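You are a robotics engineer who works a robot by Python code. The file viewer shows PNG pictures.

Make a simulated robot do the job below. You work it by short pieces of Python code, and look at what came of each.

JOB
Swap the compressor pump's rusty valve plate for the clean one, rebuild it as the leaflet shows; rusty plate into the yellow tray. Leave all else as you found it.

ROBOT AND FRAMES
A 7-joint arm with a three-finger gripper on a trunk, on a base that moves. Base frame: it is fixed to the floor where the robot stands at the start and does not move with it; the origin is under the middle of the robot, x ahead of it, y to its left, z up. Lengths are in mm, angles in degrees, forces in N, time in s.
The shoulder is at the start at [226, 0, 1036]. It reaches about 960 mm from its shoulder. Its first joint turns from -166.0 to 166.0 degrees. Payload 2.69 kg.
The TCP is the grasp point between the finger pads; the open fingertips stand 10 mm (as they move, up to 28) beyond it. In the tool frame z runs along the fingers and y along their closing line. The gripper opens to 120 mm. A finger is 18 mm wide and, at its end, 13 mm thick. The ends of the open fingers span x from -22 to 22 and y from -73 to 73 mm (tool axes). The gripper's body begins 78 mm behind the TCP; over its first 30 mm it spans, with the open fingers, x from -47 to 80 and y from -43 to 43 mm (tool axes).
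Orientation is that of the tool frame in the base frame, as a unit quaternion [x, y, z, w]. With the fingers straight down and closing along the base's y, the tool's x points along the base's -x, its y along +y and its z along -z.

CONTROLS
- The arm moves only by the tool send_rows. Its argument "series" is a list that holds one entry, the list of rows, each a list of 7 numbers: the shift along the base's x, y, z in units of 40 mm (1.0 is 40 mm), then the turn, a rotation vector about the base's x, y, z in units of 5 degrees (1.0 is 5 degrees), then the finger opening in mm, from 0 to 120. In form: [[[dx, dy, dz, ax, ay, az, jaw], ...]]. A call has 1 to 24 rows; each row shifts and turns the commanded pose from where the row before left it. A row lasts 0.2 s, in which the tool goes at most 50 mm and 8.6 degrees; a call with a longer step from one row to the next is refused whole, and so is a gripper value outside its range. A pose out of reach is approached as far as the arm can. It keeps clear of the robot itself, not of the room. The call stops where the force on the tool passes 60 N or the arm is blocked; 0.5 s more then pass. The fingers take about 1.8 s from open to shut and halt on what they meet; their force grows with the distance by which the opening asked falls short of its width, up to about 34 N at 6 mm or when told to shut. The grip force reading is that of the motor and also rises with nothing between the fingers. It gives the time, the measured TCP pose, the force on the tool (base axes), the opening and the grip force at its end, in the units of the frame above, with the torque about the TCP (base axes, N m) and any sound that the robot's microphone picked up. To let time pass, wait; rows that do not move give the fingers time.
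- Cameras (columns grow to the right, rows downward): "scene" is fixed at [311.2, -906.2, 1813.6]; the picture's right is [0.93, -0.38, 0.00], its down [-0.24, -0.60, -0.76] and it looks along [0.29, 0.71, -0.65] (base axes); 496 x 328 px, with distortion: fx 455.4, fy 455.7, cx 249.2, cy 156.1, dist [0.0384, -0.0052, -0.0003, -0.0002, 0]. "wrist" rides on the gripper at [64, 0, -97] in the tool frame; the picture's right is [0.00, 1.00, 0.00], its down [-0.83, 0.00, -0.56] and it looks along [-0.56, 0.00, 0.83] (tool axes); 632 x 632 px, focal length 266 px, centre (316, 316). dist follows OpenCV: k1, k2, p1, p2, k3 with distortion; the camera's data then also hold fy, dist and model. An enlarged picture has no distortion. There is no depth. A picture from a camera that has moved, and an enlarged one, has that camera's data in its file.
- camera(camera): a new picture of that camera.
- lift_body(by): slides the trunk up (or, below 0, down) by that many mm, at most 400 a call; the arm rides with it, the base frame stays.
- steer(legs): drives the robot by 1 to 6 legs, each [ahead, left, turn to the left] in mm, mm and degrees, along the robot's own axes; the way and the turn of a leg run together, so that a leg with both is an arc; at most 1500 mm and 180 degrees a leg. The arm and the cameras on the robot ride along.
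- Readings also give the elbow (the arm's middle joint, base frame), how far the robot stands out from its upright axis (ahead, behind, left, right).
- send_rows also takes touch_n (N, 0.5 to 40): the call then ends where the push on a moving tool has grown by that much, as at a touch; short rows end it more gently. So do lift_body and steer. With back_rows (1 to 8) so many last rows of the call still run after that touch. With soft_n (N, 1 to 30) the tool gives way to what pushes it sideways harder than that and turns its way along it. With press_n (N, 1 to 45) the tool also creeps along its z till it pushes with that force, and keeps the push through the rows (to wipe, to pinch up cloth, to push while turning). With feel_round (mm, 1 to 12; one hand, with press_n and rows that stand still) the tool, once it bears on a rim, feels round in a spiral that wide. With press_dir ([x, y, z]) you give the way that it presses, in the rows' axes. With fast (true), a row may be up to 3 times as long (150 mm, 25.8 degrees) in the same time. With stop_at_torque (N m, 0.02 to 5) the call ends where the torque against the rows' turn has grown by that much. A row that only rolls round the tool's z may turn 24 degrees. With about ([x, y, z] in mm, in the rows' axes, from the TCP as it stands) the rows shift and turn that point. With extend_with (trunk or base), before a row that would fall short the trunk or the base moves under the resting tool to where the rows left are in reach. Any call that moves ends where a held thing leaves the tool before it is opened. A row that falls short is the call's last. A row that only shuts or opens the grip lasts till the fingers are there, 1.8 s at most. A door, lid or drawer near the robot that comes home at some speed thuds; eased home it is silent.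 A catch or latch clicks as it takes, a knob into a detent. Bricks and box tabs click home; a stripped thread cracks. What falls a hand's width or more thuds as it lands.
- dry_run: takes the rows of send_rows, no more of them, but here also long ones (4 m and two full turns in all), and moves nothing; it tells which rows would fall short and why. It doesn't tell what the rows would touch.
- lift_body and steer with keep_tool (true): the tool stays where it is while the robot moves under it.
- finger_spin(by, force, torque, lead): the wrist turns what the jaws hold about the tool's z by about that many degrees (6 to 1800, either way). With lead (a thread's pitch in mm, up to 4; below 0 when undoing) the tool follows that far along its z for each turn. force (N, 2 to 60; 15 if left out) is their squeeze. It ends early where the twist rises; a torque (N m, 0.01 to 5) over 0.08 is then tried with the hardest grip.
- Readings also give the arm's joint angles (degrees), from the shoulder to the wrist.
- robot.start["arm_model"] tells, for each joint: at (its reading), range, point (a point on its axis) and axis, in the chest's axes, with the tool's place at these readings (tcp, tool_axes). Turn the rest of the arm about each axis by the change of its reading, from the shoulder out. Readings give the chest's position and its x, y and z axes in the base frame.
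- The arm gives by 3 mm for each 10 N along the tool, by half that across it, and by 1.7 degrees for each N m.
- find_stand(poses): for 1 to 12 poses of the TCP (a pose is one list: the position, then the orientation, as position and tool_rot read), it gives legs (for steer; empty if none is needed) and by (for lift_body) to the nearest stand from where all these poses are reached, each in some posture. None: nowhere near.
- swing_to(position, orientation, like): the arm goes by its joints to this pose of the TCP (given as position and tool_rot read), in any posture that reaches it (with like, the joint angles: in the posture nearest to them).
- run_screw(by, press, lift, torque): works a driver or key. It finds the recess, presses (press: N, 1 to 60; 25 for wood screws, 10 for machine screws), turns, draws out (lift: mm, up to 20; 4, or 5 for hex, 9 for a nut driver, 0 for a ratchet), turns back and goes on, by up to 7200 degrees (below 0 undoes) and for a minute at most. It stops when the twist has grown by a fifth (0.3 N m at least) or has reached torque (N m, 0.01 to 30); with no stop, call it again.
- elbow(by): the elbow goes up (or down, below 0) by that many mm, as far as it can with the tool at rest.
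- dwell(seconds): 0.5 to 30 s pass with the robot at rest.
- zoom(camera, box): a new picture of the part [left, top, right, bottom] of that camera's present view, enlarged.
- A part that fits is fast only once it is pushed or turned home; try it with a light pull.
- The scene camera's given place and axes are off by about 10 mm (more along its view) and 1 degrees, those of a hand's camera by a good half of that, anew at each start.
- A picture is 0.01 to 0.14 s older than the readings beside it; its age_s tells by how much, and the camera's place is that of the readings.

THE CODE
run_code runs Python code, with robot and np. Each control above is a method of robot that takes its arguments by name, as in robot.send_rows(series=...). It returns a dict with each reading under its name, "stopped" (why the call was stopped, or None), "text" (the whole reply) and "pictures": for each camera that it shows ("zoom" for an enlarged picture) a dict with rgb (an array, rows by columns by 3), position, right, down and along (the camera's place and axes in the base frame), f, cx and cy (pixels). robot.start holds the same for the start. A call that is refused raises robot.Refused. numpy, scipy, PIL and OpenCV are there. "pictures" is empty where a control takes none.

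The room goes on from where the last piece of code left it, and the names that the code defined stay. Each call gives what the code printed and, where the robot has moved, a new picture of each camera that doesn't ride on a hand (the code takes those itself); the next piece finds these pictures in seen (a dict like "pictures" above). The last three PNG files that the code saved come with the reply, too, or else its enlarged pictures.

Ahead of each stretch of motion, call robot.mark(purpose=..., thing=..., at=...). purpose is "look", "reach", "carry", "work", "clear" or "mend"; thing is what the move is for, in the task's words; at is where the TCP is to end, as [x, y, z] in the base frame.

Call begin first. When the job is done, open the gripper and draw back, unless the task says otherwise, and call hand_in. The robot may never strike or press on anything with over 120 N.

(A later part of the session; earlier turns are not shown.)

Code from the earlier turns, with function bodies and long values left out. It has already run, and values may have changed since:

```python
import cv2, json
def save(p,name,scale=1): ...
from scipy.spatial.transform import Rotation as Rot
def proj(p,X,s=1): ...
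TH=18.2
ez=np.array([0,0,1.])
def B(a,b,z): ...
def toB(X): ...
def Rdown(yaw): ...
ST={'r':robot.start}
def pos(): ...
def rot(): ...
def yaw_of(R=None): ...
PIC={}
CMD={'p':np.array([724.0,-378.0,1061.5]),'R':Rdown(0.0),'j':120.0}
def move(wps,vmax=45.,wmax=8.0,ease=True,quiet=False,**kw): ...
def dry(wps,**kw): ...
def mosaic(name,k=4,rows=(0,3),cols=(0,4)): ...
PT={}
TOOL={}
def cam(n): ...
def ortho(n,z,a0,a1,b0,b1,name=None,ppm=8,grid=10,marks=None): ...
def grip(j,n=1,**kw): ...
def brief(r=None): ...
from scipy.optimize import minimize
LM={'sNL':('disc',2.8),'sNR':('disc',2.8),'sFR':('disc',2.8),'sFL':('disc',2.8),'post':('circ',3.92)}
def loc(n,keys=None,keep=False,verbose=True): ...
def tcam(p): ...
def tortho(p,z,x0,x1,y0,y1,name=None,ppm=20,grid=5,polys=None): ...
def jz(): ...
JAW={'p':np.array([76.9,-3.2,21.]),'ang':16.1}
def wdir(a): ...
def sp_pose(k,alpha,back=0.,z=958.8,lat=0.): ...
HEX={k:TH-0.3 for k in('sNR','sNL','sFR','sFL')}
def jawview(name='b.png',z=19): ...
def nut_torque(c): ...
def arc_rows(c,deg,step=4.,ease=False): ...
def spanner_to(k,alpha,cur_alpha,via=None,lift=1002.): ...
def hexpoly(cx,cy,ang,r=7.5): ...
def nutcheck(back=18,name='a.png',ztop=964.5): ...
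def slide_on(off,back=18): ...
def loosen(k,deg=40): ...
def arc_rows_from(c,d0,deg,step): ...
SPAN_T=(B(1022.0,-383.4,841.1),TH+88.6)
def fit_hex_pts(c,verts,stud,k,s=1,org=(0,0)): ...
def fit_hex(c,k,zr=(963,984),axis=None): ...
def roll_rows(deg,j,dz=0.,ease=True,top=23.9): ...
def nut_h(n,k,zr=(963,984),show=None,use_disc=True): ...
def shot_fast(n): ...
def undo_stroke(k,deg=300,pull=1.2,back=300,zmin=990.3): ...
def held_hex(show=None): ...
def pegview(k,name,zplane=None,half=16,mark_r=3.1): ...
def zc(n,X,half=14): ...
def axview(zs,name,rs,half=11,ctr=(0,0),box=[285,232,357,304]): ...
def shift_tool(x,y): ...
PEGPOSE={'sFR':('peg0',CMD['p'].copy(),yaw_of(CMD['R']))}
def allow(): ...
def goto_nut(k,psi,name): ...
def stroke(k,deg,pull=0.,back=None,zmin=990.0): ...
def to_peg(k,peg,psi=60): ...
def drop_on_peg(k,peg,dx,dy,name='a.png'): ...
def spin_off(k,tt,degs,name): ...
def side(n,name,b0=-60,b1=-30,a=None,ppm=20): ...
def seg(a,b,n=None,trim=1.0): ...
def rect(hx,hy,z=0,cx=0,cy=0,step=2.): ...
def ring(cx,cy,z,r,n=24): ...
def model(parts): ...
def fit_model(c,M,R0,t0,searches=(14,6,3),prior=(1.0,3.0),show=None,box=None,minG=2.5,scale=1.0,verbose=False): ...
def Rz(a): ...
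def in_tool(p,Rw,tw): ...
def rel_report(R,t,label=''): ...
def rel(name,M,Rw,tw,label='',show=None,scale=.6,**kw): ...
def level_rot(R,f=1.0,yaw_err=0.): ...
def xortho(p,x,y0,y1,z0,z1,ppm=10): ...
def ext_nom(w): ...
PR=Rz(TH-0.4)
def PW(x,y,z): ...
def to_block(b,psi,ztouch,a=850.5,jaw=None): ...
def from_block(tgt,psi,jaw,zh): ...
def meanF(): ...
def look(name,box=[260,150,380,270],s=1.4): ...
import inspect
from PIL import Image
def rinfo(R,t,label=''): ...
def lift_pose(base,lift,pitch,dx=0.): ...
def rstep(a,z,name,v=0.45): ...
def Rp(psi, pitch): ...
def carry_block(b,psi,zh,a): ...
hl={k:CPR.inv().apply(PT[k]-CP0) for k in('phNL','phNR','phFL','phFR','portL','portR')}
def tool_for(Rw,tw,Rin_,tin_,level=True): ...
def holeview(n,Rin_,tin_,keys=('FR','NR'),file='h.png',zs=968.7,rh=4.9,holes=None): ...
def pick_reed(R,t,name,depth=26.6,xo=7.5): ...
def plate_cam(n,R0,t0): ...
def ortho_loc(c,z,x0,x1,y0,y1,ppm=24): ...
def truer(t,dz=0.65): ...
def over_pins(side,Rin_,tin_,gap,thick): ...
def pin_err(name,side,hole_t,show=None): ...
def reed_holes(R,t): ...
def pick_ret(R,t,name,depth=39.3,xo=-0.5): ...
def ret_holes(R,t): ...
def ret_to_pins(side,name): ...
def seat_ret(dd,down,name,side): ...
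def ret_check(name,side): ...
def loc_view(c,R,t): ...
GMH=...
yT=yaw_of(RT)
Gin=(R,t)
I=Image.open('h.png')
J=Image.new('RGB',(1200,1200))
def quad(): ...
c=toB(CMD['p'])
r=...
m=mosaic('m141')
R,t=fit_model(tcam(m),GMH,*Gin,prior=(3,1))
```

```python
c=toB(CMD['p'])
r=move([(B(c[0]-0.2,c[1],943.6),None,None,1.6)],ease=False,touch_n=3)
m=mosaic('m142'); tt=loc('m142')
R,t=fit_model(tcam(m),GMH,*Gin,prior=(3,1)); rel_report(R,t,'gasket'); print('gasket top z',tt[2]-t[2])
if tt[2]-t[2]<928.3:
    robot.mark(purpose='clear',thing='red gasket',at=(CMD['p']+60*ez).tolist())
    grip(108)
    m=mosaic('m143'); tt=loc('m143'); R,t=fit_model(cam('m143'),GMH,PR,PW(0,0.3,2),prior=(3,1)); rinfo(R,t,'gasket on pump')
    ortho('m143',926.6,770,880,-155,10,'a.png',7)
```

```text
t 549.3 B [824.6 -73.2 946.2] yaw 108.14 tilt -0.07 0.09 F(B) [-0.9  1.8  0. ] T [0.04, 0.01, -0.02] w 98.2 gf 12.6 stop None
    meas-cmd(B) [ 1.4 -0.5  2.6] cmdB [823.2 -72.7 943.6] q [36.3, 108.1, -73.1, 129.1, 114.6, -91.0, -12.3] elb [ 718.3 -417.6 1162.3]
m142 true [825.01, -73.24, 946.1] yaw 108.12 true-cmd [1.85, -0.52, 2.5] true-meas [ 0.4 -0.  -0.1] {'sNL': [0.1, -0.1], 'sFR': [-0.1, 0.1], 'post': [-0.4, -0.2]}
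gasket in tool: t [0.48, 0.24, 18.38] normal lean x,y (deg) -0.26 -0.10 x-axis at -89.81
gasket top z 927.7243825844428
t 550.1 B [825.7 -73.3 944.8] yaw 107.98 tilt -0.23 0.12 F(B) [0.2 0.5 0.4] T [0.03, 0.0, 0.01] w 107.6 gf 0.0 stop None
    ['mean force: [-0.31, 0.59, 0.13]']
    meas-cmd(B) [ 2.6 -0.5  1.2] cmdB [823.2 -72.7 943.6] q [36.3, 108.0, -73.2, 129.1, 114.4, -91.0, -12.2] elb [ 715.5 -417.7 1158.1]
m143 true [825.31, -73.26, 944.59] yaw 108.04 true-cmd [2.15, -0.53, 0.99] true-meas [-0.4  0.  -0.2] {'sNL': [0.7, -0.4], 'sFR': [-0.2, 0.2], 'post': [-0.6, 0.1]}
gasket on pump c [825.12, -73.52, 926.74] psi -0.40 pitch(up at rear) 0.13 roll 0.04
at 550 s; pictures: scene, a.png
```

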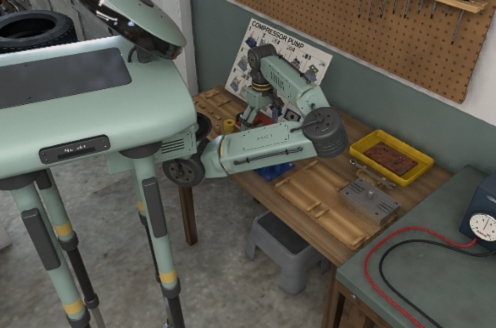

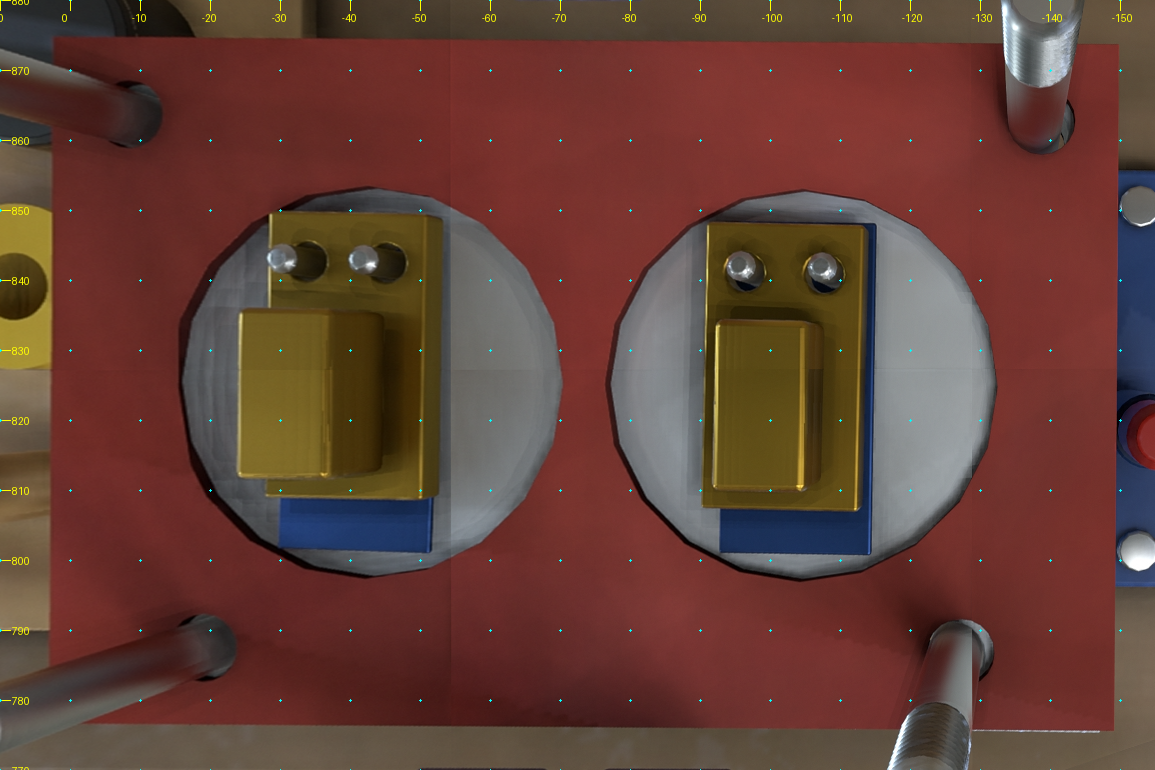

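```python
robot.mark(purpose='reach',thing='cylinder head',at=B(917.6,-457.7,843.5).tolist())
c=toB(CMD['p']); yG=TH+89.5
wps=[(B(c[0],c[1],975),None,110,20),(B(c[0]+3,c[1]-15,1008),None,None,30),(B(850,-210,1005),yG),(B(912,-430,925),yG),(B(917,-457.5,885),yG,110,32),(B(917,-457.5,862),None,None,14)]
dry(wps); move(wps)
m=mosaic('m144')
HM=model(rect(49,76)+[ring(hl[k][0],hl[k][1],0,4.9,16) for k in('phNL','phNR','phFL','phFR')])
R,t=fit_model(tcam(m),HM,*in_tool(m,PR,B(917.8,-457.7,839.5)),searches=(24,10,4,3),prior=(3,1),show='a.png',scale=.6); rel_report(R,t,'head')
```

```text
16 every row is in reach
t 553.7 B [ 919.8 -457.9  862.7] yaw 107.41 tilt 0.07 -0.09 F(B) [-0.1  0.3  0.2] T [0.0, -0.02, 0.01] w 110.0 gf 0.1 stop None
    meas-cmd(B) [ 2.8 -0.4  0.7] cmdB [ 917.  -457.5  862. ] q [66.1, 94.9, -85.5, 98.7, 95.4, -93.7, -74.4] elb [ 562.4 -512.8 1070.4]
head in tool: t [-1.16, 0.83, 23.59] normal lean x,y (deg) 0.17 0.09 x-axis at -90.39
at 554 s; pictures: scene, a.png
```

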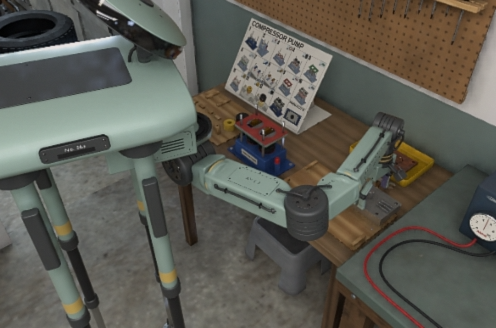

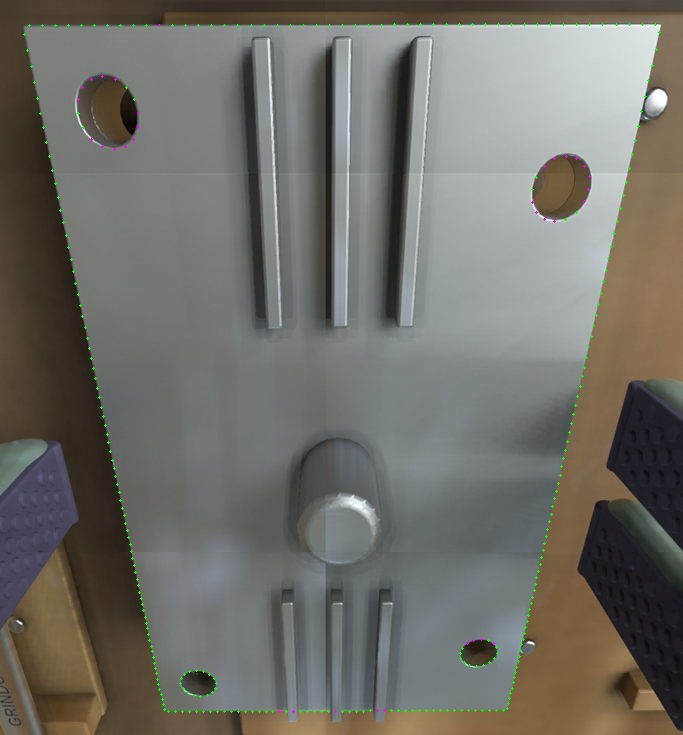

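```python
move([(CMD['p']+CMD['R'].apply([t[0],t[1]-0.2,t[2]-4.1]),yG+0.3,104,7)],ease=False)
grip(88)
robot.mark(purpose='carry',thing='cylinder head (onto the studs)',at=B(825,-72.7,956.7).tolist())
move([(CMD['p']+ez*22,None,None,9)])
Hin=fit_model(tcam(mosaic('m145')),HM,R,[0,0.2,4.1],searches=(24,10,4,3),prior=(3,1),show='a.png',scale=.5); rel_report(*Hin,'held')
```

```text
t 554.9 B [ 917.3 -457.9  843. ] yaw 107.98 tilt 0.00 0.00 F(B) [-0.7 -0.7 -0.4] T [-0.04, 0.03, -0.02] w 103.7 gf 0.0 stop None
    meas-cmd(B) [ 0.9 -1.6  0.5] cmdB [ 916.4 -456.3  842.5] q [66.3, 93.2, -86.8, 99.3, 93.6, -92.6, -74.7] elb [ 560.2 -517.4 1059.5]
t 555.7 B [ 917.5 -458.   843. ] yaw 107.98 tilt 0.07 -0.09 F(B) [0.2 0.3 0.8] T [0.09, -0.18, -0.04] w 98.1 gf 33.5 stop None
    ['mean force: [0.55, 0.32, 0.12]']
    meas-cmd(B) [ 1.1 -1.6  0.5] cmdB [ 916.4 -456.3  842.5] q [66.3, 93.2, -86.8, 99.3, 93.6, -92.6, -74.7] elb [ 560.2 -517.4 1059.5]
t 557.0 B [ 918.7 -456.   865. ] yaw 107.98 tilt 0.00 0.00 F(B) [ 0.4 -0.3 -7.7] T [-0.01, 0.01, 0.02] w 98.1 gf 33.5 stop None
    meas-cmd(B) [2.4 0.4 0.5] cmdB [ 916.4 -456.3  864.5] q [66.1, 95.3, -85.1, 98.8, 96.0, -94.0, -74.8] elb [ 562.7 -512.1 1071. ]
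held in tool: t [-0.56, 0.23, 4.33] normal lean x,y (deg) 0.12 -0.06 x-axis at -89.91
at 557 s; pictures: scene, a.png
```

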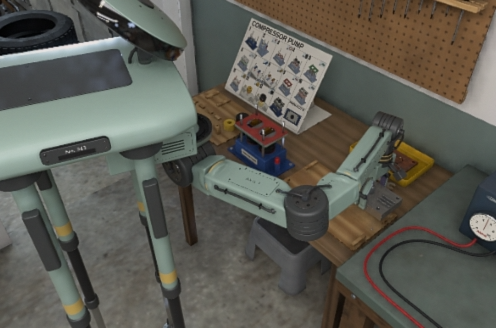

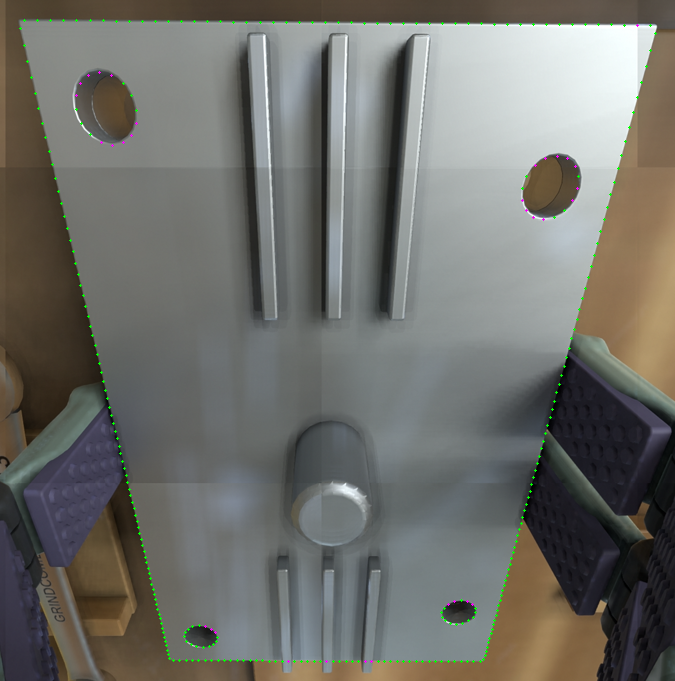

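```python
pT,RT=tool_for(PR,PW(-0.06,0.16,28),*Hin); gH=toB(pT); yT=yaw_of(RT); print(gH,yT)
move([(B(905,-430,925),yT,None,32),(B(850,-255,1014),yT),(B(gH[0]-1,gH[1]-10,1018),yT),(B(gH[0]-1.5,gH[1]-0.2,1002),yT,None,9)])
m=mosaic('m146'); Image.fromarray(m['rgb']).resize((1264,948),Image.LANCZOS).save('a.png')
R,t=fit_model(tcam(m),HM,*Hin,prior=(3,1)); rel_report(R,t,'head')
for k in('NL','NR','FL','FR'):
    X=pos()+rot().apply(Hin[1]+Hin[0].apply(hl['ph'+k]+[0,0,-26])); print(k,(toB(PT['s'+k])-toB(X)).round(2))
```

```text
[825.1 -73.3 957. ] 107.88731115196795
t 560.1 B [ 826.   -74.8 1004.3] yaw 107.82 tilt -0.09 -0.07 F(B) [-0.2  0.2 -7.8] T [-0.02, 0.02, 0.04] w 98.1 gf 33.2 stop None
    meas-cmd(B) [ 2.5 -1.3  2.3] cmdB [ 823.6  -73.5 1002. ] q [36.3, 111.4, -66.1, 124.1, 121.0, -96.2, -13.8] elb [ 711.1 -410.3 1184.9]
head in tool: t [-0.57, 0.27, 4.35] normal lean x,y (deg) 0.18 0.01 x-axis at -89.91
NL [-1.   1.6 -5.5]
NR [-1.   1.4 -5.3]
FL [-0.8  1.8 -5.3]
FR [-0.8  1.4 -5.2]
at 560 s; pictures: scene, a.png
```

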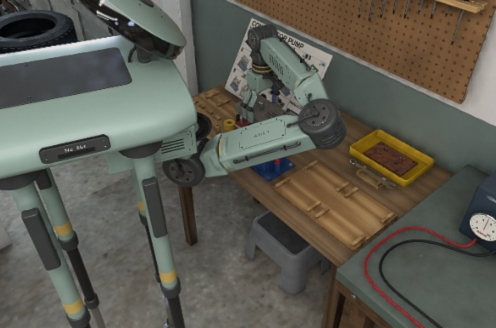

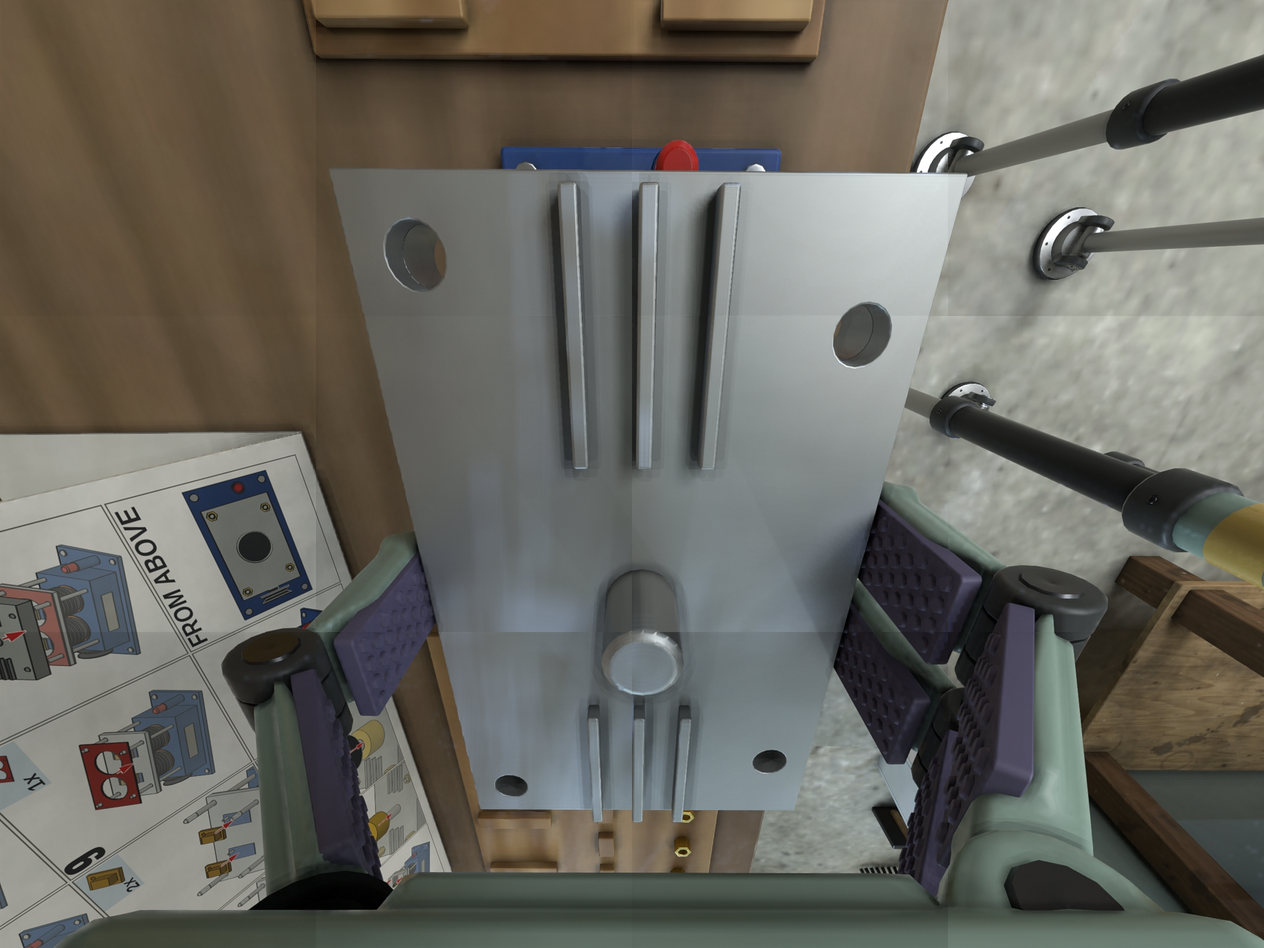

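```python
def head_err():
    return np.mean([toB(PT['s'+k])-toB(pos()+rot().apply(Hin[1]+Hin[0].apply(hl['ph'+k]+[0,0,-26]))) for k in('NL','NR','FL','FR')],0)
c=toB(CMD['p']); a_,b_=c[0]-0.6,c[1]+1.1
move([(B(a_,b_,c[2]-3.5),yT+0.1,None,1.4)],ease=False); e=head_err(); print(e)
a_+=0.6*e[0]; b_+=0.6*e[1]
r=move([(B(a_,b_,c[2]-4.3),None,None,1.4),(B(a_,b_,987),None,None,2.2)],ease=False,touch_n=5); print(head_err())
```

```text
t 560.9 B [826.2 -73.2 999.7] yaw 107.82 tilt -0.03 -0.16 F(B) [-0.2  0.6 -7.8] T [0.01, 0.02, -0.02] w 98.1 gf 33.9 stop None
    meas-cmd(B) [ 3.2 -0.8  1.2] cmdB [823.  -72.4 998.5] q [36.1, 111.2, -66.6, 124.5, 120.6, -95.8, -13.5] elb [ 711.  -413.  1179.5]
[-1.1 -0.1 -0.7]
t 562.4 B [825.3 -73.1 987.9] yaw 107.82 tilt 0.00 0.00 F(B) [-0.4  0.6 -7.4] T [-0.04, 0.02, 0.0] w 98.1 gf 33.9 stop None
    meas-cmd(B) [ 3.  -0.7  0.9] cmdB [822.3 -72.4 987. ] q [36.2, 110.3, -67.7, 125.8, 119.4, -94.9, -12.9] elb [ 714.  -413.6 1174.6]
[-0.3 -0.2 11.1]
at 562 s; pictures: scene
```

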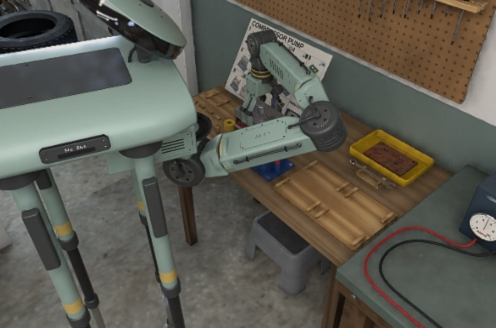

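```python
r=move([(B(a_,b_,959.5),None,None,4.5)],ease=False,touch_n=5); print(head_err())
if not r['stopped']:
    r=move([(B(a_,b_,953),None,None,2.2),(B(a_,b_,953),None,None)],ease=False); print(toB(meanF()))
m=mosaic('m147'); tt=loc('m147')
R,t=fit_model(tcam(m),HM,*Hin,prior=(3,1),show='a.png',scale=.5); rel_report(R,t,'head'); print('head top z',tt[2]-t[2])
```

```text
t 564.2 B [824.4 -72.9 961.1] yaw 107.82 tilt -0.09 -0.07 F(B) [-0.1 -1.  -7.5] T [0.01, -0.01, 0.01] w 98.1 gf 34.6 stop None
    meas-cmd(B) [ 2.  -0.5  1.6] cmdB [822.3 -72.4 959.5] q [35.9, 108.4, -70.9, 128.0, 116.1, -93.0, -11.9] elb [ 719.3 -417.4 1162.9]
[ 0.8 -0.4 37.9]
t 565.0 B [824.3 -73.3 957.4] yaw 107.82 tilt 0.13 -0.19 F(B) [ 2.  -2.2  0. ] T [-0.01, -0.04, 0.03] w 98.1 gf 34.1 stop None
    meas-cmd(B) [ 2.  -0.9  4.4] cmdB [822.3 -72.4 953. ] q [36.2, 108.8, -71.4, 128.3, 116.0, -92.2, -12.2] elb [ 717.7 -416.8 1161. ]
[ 2.  -2.2  0. ]
m147 true [824.55, -73.05, 957.01] yaw 107.84 true-cmd [2.22, -0.62, 4.01] true-meas [ 0.2  0.3 -0.4] {'sNL': [-0.0, -0.2], 'sFR': [-0.1, 0.1]}
head in tool: t [-0.44, 0.26, 4.3] normal lean x,y (deg) 0.24 0.02 x-axis at -89.90
head top z 952.7094880873706
at 565 s; pictures: scene, a.png
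```

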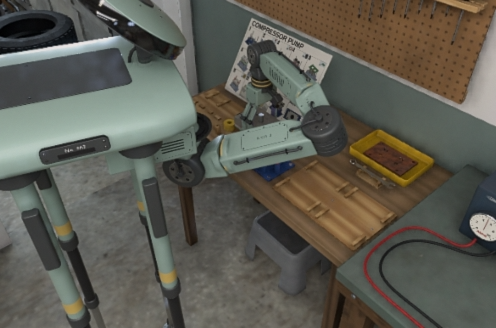

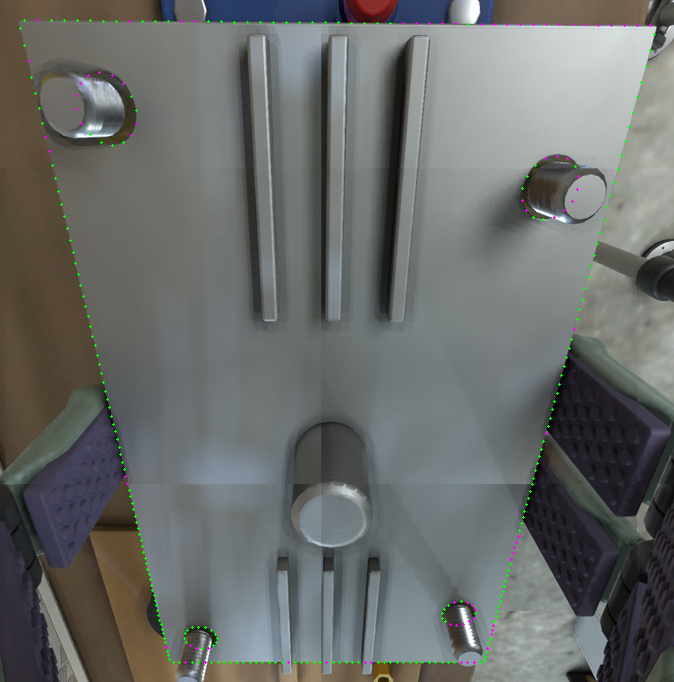

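```python
robot.mark(purpose='clear',thing='cylinder head',at=(CMD['p']+60*ez).tolist())
grip(108)
m=mosaic('m148'); tt=loc('m148'); R,t=fit_model(cam('m148'),HM,PR,PW(0,0,28),prior=(3,1)); rinfo(R,t,'head on pump')
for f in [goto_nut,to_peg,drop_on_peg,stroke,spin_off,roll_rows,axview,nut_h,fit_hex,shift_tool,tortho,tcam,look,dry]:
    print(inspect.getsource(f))
print({k:(toB(v[0]) if isinstance(v,(tuple,list)) else toB(v)) for k,v in PEGPOSE.items()}, PEGPOSE)
Image.fromarray(m['rgb']).resize((632,474)).save('a.png')
```

```text
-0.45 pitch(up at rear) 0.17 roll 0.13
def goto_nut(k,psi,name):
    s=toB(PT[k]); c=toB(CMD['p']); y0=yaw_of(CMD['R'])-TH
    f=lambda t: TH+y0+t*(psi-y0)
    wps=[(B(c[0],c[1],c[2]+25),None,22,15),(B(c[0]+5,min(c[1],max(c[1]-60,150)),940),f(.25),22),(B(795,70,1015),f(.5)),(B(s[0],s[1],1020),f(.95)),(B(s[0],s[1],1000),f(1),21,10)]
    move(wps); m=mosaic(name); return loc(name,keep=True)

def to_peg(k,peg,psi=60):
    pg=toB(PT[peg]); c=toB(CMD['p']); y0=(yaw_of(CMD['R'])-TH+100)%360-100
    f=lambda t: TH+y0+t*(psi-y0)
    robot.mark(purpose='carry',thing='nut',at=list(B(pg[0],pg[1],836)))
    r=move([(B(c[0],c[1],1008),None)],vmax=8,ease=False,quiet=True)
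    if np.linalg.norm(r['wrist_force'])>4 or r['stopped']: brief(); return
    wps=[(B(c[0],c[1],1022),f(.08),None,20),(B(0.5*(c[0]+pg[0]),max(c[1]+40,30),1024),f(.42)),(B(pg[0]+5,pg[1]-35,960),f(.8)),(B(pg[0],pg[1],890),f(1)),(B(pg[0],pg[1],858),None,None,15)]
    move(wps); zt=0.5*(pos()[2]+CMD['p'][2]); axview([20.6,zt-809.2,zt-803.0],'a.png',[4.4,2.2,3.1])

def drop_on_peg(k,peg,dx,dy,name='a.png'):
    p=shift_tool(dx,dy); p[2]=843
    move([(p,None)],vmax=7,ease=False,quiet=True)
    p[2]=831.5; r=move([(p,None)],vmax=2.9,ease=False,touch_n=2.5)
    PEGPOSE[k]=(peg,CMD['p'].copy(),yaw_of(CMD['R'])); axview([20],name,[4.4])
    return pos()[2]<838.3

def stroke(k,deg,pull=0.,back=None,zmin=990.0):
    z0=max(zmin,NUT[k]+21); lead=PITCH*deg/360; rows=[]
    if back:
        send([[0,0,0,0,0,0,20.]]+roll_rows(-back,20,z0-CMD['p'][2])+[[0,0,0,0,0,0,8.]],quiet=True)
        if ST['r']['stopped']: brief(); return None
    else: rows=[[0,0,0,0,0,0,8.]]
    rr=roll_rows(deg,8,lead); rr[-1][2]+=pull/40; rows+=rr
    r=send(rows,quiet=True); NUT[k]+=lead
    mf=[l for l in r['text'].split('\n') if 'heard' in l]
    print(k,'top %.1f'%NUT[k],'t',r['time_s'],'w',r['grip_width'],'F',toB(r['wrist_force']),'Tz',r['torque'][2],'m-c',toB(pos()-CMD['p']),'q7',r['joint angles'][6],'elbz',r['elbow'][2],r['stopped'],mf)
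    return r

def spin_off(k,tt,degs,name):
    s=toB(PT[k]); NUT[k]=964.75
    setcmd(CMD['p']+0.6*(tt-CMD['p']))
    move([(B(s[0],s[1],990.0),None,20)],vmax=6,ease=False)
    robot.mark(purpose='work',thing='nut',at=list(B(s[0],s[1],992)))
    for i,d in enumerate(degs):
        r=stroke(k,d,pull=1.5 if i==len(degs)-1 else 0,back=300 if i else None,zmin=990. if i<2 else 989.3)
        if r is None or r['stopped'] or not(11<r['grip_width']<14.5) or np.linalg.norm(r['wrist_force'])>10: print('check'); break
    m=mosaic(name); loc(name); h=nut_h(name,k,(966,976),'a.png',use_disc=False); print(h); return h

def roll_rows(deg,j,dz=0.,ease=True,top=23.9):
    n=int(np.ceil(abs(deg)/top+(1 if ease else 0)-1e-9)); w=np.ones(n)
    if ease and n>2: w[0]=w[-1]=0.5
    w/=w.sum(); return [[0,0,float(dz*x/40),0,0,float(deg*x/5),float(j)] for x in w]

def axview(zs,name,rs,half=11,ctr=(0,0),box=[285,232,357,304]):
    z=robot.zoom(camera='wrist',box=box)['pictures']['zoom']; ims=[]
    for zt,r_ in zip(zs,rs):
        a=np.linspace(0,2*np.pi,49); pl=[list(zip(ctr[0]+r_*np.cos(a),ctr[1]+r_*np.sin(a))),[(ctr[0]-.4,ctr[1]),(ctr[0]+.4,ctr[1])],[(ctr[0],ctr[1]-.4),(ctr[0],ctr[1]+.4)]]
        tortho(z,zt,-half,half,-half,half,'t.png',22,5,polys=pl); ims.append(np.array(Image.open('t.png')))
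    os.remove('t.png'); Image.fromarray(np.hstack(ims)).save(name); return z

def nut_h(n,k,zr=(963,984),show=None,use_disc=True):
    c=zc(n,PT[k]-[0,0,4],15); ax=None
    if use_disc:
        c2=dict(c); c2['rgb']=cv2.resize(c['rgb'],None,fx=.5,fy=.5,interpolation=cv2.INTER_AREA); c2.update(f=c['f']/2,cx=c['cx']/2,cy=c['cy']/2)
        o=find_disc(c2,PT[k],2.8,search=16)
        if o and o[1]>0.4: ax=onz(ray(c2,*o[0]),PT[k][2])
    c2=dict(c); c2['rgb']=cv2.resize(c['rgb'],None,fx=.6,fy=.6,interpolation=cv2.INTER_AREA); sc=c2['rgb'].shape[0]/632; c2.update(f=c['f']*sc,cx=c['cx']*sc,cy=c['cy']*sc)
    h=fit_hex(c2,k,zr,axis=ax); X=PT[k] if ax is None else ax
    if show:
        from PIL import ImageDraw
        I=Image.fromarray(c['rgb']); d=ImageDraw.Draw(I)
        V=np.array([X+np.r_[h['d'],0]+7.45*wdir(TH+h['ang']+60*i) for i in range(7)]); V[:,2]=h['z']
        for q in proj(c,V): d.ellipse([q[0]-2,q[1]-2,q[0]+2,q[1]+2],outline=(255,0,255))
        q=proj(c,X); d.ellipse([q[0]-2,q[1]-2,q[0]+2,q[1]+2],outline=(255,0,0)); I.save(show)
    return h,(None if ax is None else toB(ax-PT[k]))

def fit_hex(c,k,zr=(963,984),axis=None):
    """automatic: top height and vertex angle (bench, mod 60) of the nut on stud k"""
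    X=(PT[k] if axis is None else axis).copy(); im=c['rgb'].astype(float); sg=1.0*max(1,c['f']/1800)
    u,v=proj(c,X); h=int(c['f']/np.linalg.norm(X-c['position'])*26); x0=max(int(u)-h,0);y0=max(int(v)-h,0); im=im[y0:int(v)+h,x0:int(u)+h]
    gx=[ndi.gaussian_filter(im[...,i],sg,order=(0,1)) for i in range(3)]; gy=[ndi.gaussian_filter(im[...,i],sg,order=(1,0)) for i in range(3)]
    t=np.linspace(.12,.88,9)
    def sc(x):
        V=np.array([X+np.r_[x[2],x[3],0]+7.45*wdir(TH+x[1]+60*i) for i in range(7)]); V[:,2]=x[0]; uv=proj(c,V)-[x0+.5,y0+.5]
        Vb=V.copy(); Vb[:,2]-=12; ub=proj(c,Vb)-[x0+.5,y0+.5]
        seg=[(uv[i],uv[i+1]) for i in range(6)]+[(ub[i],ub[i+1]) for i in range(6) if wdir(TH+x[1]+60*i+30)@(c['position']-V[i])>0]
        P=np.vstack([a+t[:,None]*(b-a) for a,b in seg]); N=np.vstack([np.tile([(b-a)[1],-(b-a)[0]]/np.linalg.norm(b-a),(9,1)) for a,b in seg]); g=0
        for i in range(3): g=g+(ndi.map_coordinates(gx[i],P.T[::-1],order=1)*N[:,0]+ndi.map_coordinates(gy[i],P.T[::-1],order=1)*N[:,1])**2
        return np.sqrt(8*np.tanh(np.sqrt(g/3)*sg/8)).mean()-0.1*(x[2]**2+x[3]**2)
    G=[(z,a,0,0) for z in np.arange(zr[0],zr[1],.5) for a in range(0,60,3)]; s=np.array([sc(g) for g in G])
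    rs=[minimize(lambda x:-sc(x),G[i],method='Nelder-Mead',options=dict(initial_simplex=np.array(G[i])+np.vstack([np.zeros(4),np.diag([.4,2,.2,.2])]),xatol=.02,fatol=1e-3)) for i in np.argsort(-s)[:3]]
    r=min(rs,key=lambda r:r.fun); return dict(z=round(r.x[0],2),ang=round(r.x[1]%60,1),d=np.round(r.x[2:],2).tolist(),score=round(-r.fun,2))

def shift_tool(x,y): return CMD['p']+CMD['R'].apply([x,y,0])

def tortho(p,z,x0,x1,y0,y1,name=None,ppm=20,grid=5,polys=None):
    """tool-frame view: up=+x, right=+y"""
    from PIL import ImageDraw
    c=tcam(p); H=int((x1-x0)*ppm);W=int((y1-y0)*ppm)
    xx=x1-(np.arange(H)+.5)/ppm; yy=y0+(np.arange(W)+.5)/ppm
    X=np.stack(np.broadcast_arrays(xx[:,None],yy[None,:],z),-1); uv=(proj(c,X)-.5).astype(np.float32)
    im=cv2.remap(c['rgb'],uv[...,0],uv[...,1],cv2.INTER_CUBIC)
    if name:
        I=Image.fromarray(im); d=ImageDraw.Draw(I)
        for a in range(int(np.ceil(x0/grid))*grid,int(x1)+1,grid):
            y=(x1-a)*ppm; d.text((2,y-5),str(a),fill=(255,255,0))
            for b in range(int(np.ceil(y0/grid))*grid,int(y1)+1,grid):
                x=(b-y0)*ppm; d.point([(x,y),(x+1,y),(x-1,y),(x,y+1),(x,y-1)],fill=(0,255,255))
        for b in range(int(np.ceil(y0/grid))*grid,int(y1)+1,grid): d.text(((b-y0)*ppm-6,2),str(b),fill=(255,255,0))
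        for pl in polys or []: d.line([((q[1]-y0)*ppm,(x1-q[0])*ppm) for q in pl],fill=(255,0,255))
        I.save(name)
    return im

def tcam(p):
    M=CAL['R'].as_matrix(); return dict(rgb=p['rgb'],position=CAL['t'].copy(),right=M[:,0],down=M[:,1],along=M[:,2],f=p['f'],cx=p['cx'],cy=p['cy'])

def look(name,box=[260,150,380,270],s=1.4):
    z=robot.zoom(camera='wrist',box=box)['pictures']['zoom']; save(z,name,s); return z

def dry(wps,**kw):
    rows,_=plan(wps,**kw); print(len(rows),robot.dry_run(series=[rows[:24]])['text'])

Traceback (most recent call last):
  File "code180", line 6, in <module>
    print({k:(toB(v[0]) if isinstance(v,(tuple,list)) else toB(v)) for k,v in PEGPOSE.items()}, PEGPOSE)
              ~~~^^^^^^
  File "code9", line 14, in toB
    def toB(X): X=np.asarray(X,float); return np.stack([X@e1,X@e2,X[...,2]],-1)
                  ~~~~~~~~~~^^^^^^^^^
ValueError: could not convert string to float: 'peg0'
at 567 s; pictures: scene, 2382_zoom.png, 2383_zoom.png, 2384_zoom.png
```

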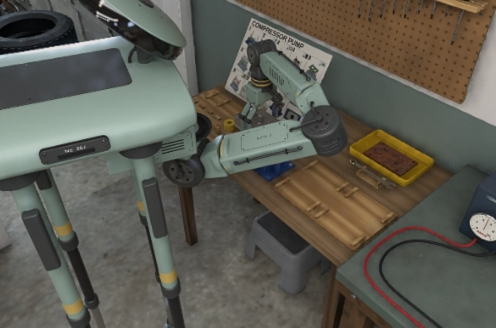

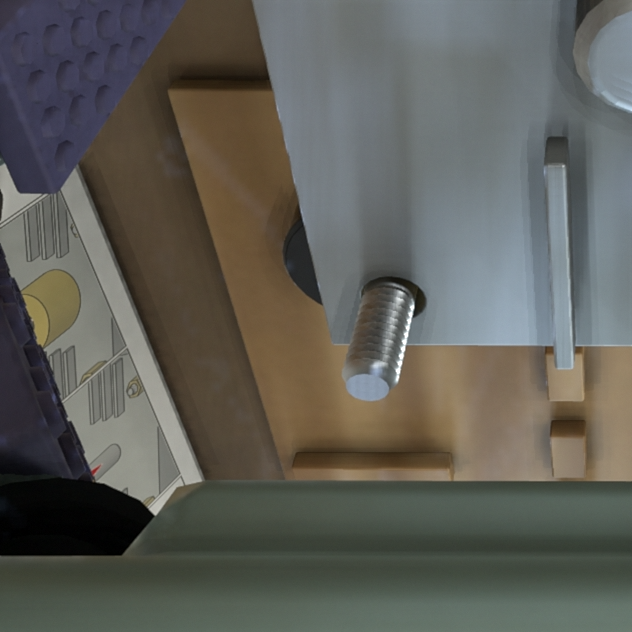

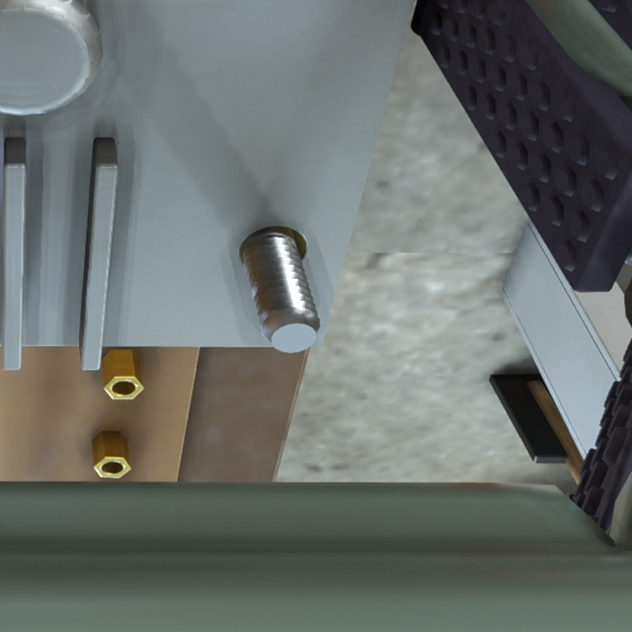

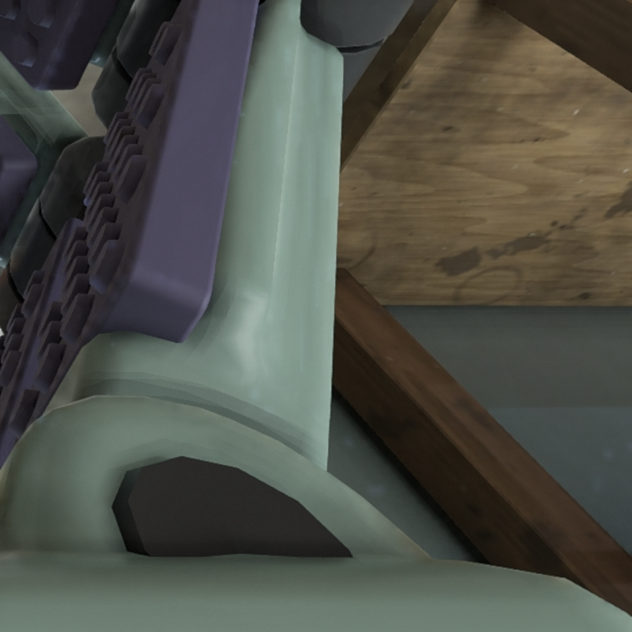

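```python
print({k:(v[0],toB(v[1]).round(1).tolist(),round(v[2]-TH,1)) for k,v in PEGPOSE.items()}); brief(); print(ST['r']['joint angles'])
R,t=fit_model(cam('m148'),HM,PR,PW(0,0,28),prior=(3,1)); rinfo(R,t,'head on pump')
print(JAW,HEX,SPAN_T)
z=robot.zoom(camera='scene',box=[222,15,338,135])['pictures']['zoom']; save(z,'a.png',2)
```

```text
{'sFR': ('peg0', [781.4, 202.1, 834.5], np.float64(60.0)), 'sNR': ('peg1', [783.2, 252.0, 837.3], np.float64(60.0)), 'sFL': ('peg2', [782.0, 302.6, 839.2], np.float64(60.0)), 'sNL': ('peg3', [783.6, 352.3, 837.3], np.float64(60.0))}
t 566.7 B [825.6 -72.8 958.1] yaw 107.82 tilt 0.07 -0.09 F(B) [ 0.  -0.3  0.2] T [0.01, -0.01, 0.01] w 108.3 gf 0.0 stop None
    ['mean force: [-0.13, -0.21, -0.8]']
[36.2, 108.8, -71.1, 128.1, 116.2, -92.4, -12.2]
head on pump c [824.26, -72.4, 952.56] psi -0.45 pitch(up at rear) 0.17 roll 0.13
{'p': array([76.9, -2.9, 21. ]), 'ang': 15.9} {'sNR': 56.0, 'sNL': 54.9, 'sFR': 60.400000000000006, 'sFL': 55.8} (array([1090.6,  -45. ,  841.1]), 106.8)
at 567 s; pictures: a.png
```

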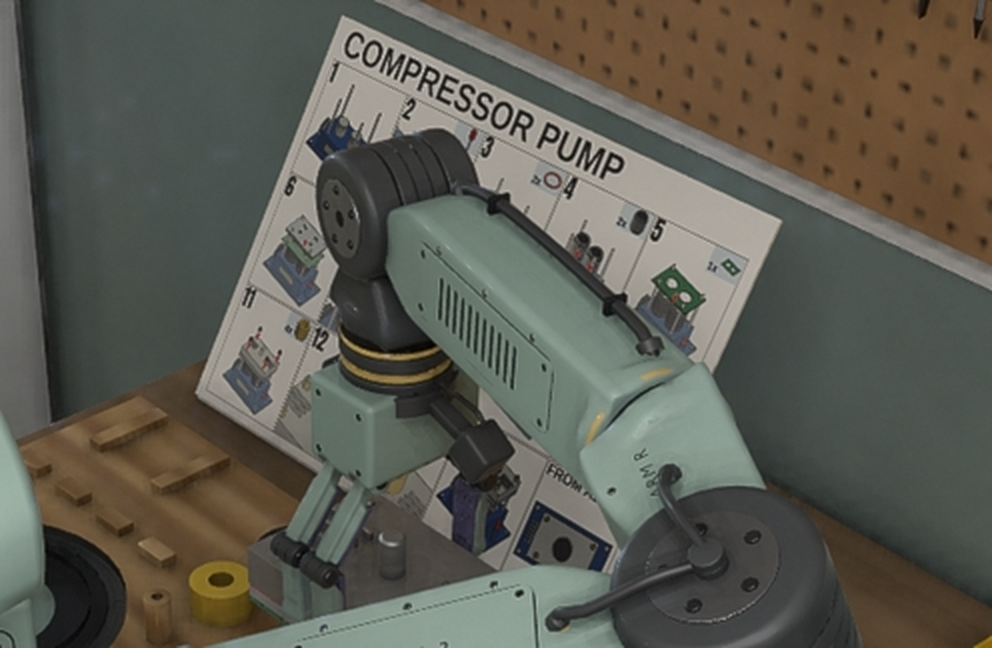

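```python
def to_nut_on_peg(k,psi,name='a.png',zup=1018):
    peg,pp,_=PEGPOSE[k]; pg=toB(PT[peg]); c=toB(CMD['p']); y0=PSI[0]; f=lambda t: TH+y0+t*(psi-y0)
    robot.mark(purpose='reach',thing='nut',at=B(pg[0],pg[1],837).tolist())
    j=CMD['j']
    wps=[(B(c[0],c[1],max(c[2]+12,1004)),f(.03),j,20),(B(c[0],c[1]+6,1022),f(.1),max(22,j-20),20),(B(0.5*(c[0]+pg[0]),max(c[1]+40,35),1024),f(.42),max(22,j-50)),(B(pg[0]+5,pg[1]-35,955),f(.8),22),(B(pg[0]-0.5,pg[1]-0.5,885),f(1),22,38),(B(pg[0]-0.5,pg[1]-0.5,848),None,None,14)]
    move(wps); PSI[0]=psi
    zt=pos()[2]; return axview([zt-815.0],name,[4.3],half=14,box=[270,215,370,315])
PSI=[yaw_of(CMD['R'])-TH]; print(PSI)
z=to_nut_on_peg('sFR',180)
```

```text
[np.float64(89.78731115196796)]
t 570.8 B [783.9 203.1 849.2] yaw -162.17 tilt 0.09 -0.13 F(B) [-0.2 -0.   0.6] T [-0.02, 0.0, 0.0] w 22.1 gf 0.1 stop None
    meas-cmd(B) [2.7 0.2 1.2] cmdB [781.2 202.9 848. ] q [-13.8, 97.9, -88.3, 110.4, 97.9, -88.8, -73.6] elb [ 848.4 -154.7 1085.8]
at 571 s; pictures: scene, a.png
```

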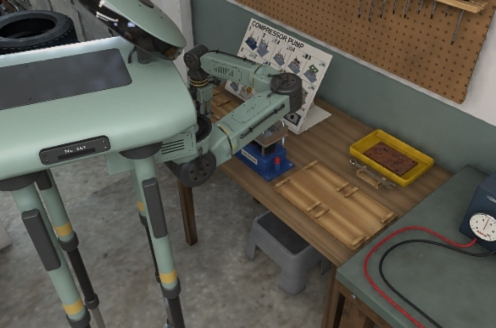

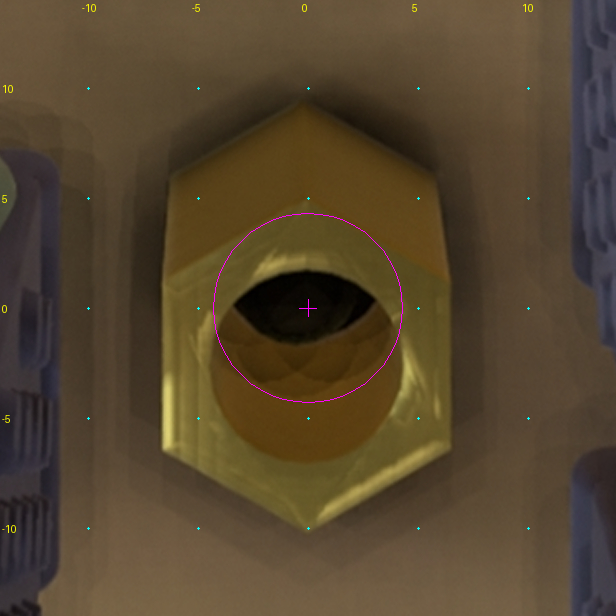

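```python
hv=[(7.5*np.cos(np.radians(60*i)),7.5*np.sin(np.radians(60*i)),0) for i in range(7)]
NUTM=model([seg(hv[i],hv[i+1],6) for i in range(6)]+[ring(0,0,0,4.3,24)])
def nutfit(zt,guess=(0,0),show=None,search=True,name='nut'):
    z=robot.zoom(camera='wrist',box=[270,215,370,315])['pictures']['zoom']; c=tcam(z); best=None
    im=cv2.GaussianBlur(c['rgb'].astype(np.float32),(0,0),1.0); gx=cv2.Sobel(im,cv2.CV_32F,1,0)/8; gy=cv2.Sobel(im,cv2.CV_32F,0,1)/8
    P,T=NUTM
    def score(x):
        R=Rot.from_euler('z',x[2],degrees=True); X=R.apply(P)+[x[0],x[1],zt]; uv=proj(c,X); tv=proj(c,X+R.apply(T)*.05)-uv; tv/=np.linalg.norm(tv,axis=1,keepdims=True)
        q=(uv-.5).astype(np.float32)[None]; a=cv2.remap(gx,q[...,0],q[...,1],cv2.INTER_LINEAR)[0]; b=cv2.remap(gy,q[...,0],q[...,1],cv2.INTER_LINEAR)[0]
        return np.tanh(np.linalg.norm(a*tv[:,1:2]-b*tv[:,0:1],axis=1)/6).mean()
    G=[(guess[0]+x,guess[1]+y,a) for x in np.arange(-4,4.1,.3) for y in np.arange(-2.4,2.5,.3) for a in(-6,0,6)]; s=np.array([score(g) for g in G])
    rs=[minimize(lambda x:-score(x),G[i],method='Nelder-Mead',options=dict(initial_simplex=np.array(G[i])+np.vstack([np.zeros(3),np.diag([.2,.2,3])]),xatol=.02,fatol=1e-4)) for i in np.argsort(-s)[:4]]
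    r=min(rs,key=lambda r:r.fun); x=r.x; print(name,'at tool %.2f %.2f turned %.1f score %.2f'%(x[0],x[1],x[2],-r.fun))
    if show:
        R=Rot.from_euler('z',x[2],degrees=True); a=np.linspace(0,2*np.pi,49)
        tortho(z,zt,-13,13,-13,13,show,20,5,polys=[[tuple(R.apply(v)[:2]+x[:2]) for v in hv],list(zip(x[0]+4.3*np.cos(a),x[1]+4.3*np.sin(a)))])
    return x
def take_nut(x,k):
    p=shift_tool(0.85*x[0],0.85*(x[1]-0.15)); p[2]+=837.2-pos()[2]
    move([(p,yaw_of(CMD['R'])-x[2]*(abs(x[2])>2),18,4)],ease=False,quiet=True)
    grip(8,quiet=True); zt=pos()[2]-815.0; brief()
    robot.mark(purpose='carry',thing='nut (onto its stud)',at=(PT[k]*[1,1,0]+992*ez).tolist())
    move([(CMD['p']+22*ez,None,None,8)],quiet=True); brief()
    return nutfit(zt,show='a.png',name='held'),zt
x=nutfit(pos()[2]-815.0,show='b.png')
xn,zn=take_nut(x,'sFR'); print(zn)
```

```text
nut at tool -2.64 -0.11 turned 0.3 score 0.87
t 572.7 B [782.5 202.6 838.1] yaw -162.17 tilt 0.09 -0.13 F(B) [ 0.5  0.2 -0.3] T [0.03, -0.01, -0.02] w 13.1 gf 23.7 stop None
    ['mean force: [0.11, 0.18, -0.06]']
t 574.4 B [779.7 202.3 859.4] yaw -162.17 tilt 0.09 -0.13 F(B) [ 0.4 -0.3  0.2] T [-0.02, 0.03, -0.01] w 13.1 gf 20.6 stop None
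held at tool -1.54 0.26 turned -0.0 score 0.72
23.100000000000023
at 574 s; pictures: scene, b.png, a.png
```

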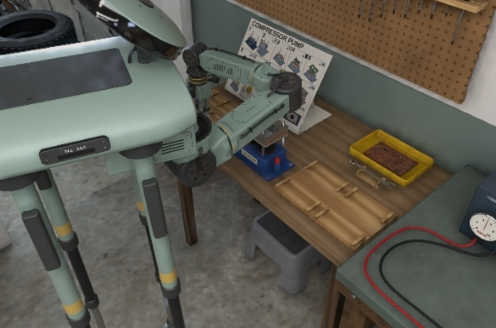

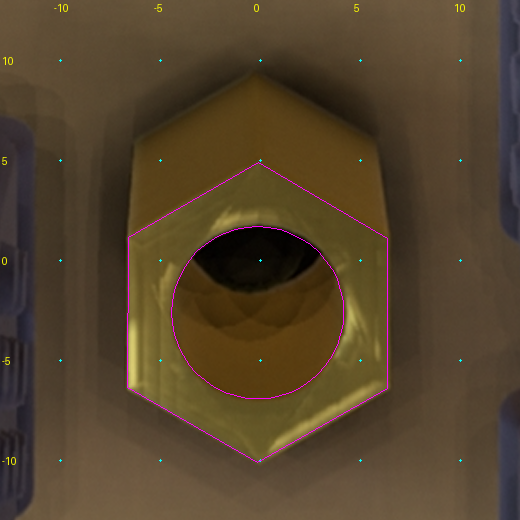

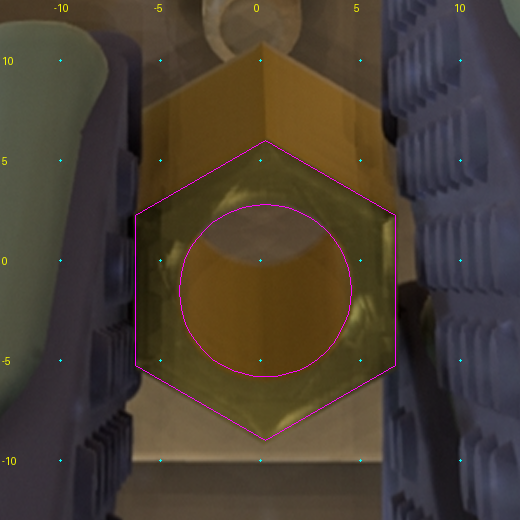

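```python
PSI0={'sFR':208,'sNR':216,'sFL':226,'sNL':234}
def nut_to_stud(k,xn,zn,name):
    psi=PSI0[k]; c=toB(CMD['p']); y0=PSI[0]; f=lambda t: TH+y0+t*(psi-y0)
    X=PT[k]-Rdown(TH+psi).apply([xn[0],xn[1],0]); s=toB(X); zh=968.7+2.0+zn+12
    wps=[(B(c[0]+5,min(c[1],max(c[1]-60,170)),945),f(.25)),(B(795,70,1022),f(.5)),(B(s[0]-1,s[1]+6,1026),f(.95)),(B(s[0]-1.2,s[1],zh),f(1),None,10)]
    move(wps); PSI[0]=psi; return nut_err(k,xn,zn,name)
def nut_err(k,xn,zn,name):
    m=mosaic(name); tt=loc(name,keys=[q for q in LM if q!=k and q not in ONSTUD]) 
    if tt is None: Rt,tt=rot(),pos()
    else: Rt=TOOL[name][0]
    d=Rt.inv().apply(PT[k]-tt)-[xn[0],xn[1],zn+12]; dm=rot().inv().apply(PT[k]-pos())-[xn[0],xn[1],zn+12]
    print('stud top from nut bottom (tool): seen',d.round(2),'by readings',dm.round(2))
    axview([zn+12+d[2]],'a.png',[2.8],half=14,ctr=(xn[0],xn[1]),box=[270,205,370,305]); return d,dm
ONSTUD=[]
d,dm=nut_to_stud('sFR',xn,zn,'m149')
Image.fromarray(PIC['m149']['rgb']).resize((948,711),Image.LANCZOS).save('b.png')
```

```text
t 577.3 B [ 865.1 -137.4 1006.2] yaw -134.20 tilt -0.13 0.22 F(B) [-0.4 -0.1  0.7] T [-0.01, -0.03, -0.02] w 13.1 gf 20.1 stop None
    meas-cmd(B) [ 2.7 -0.3  0.4] cmdB [ 862.4 -137.1 1005.8] q [41.8, 106.0, -66.0, 118.9, 116.3, -101.9, -142.5] elb [ 693.3 -443.1 1151.2]
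m149 true [865.5, -138.15, 1006.8] yaw -134.07 true-cmd [3.11, -1.04, 1.0] true-meas [ 0.4 -0.8  0.6] {'sNL': [1.2, 0.8], 'sFL': [-0.6, -0.5]}
stud top from nut bottom (tool): seen [-1.3 -1.6  3. ] by readings [-1.2 -0.7  2.4]
at 577 s; pictures: scene, a.png, b.png
```

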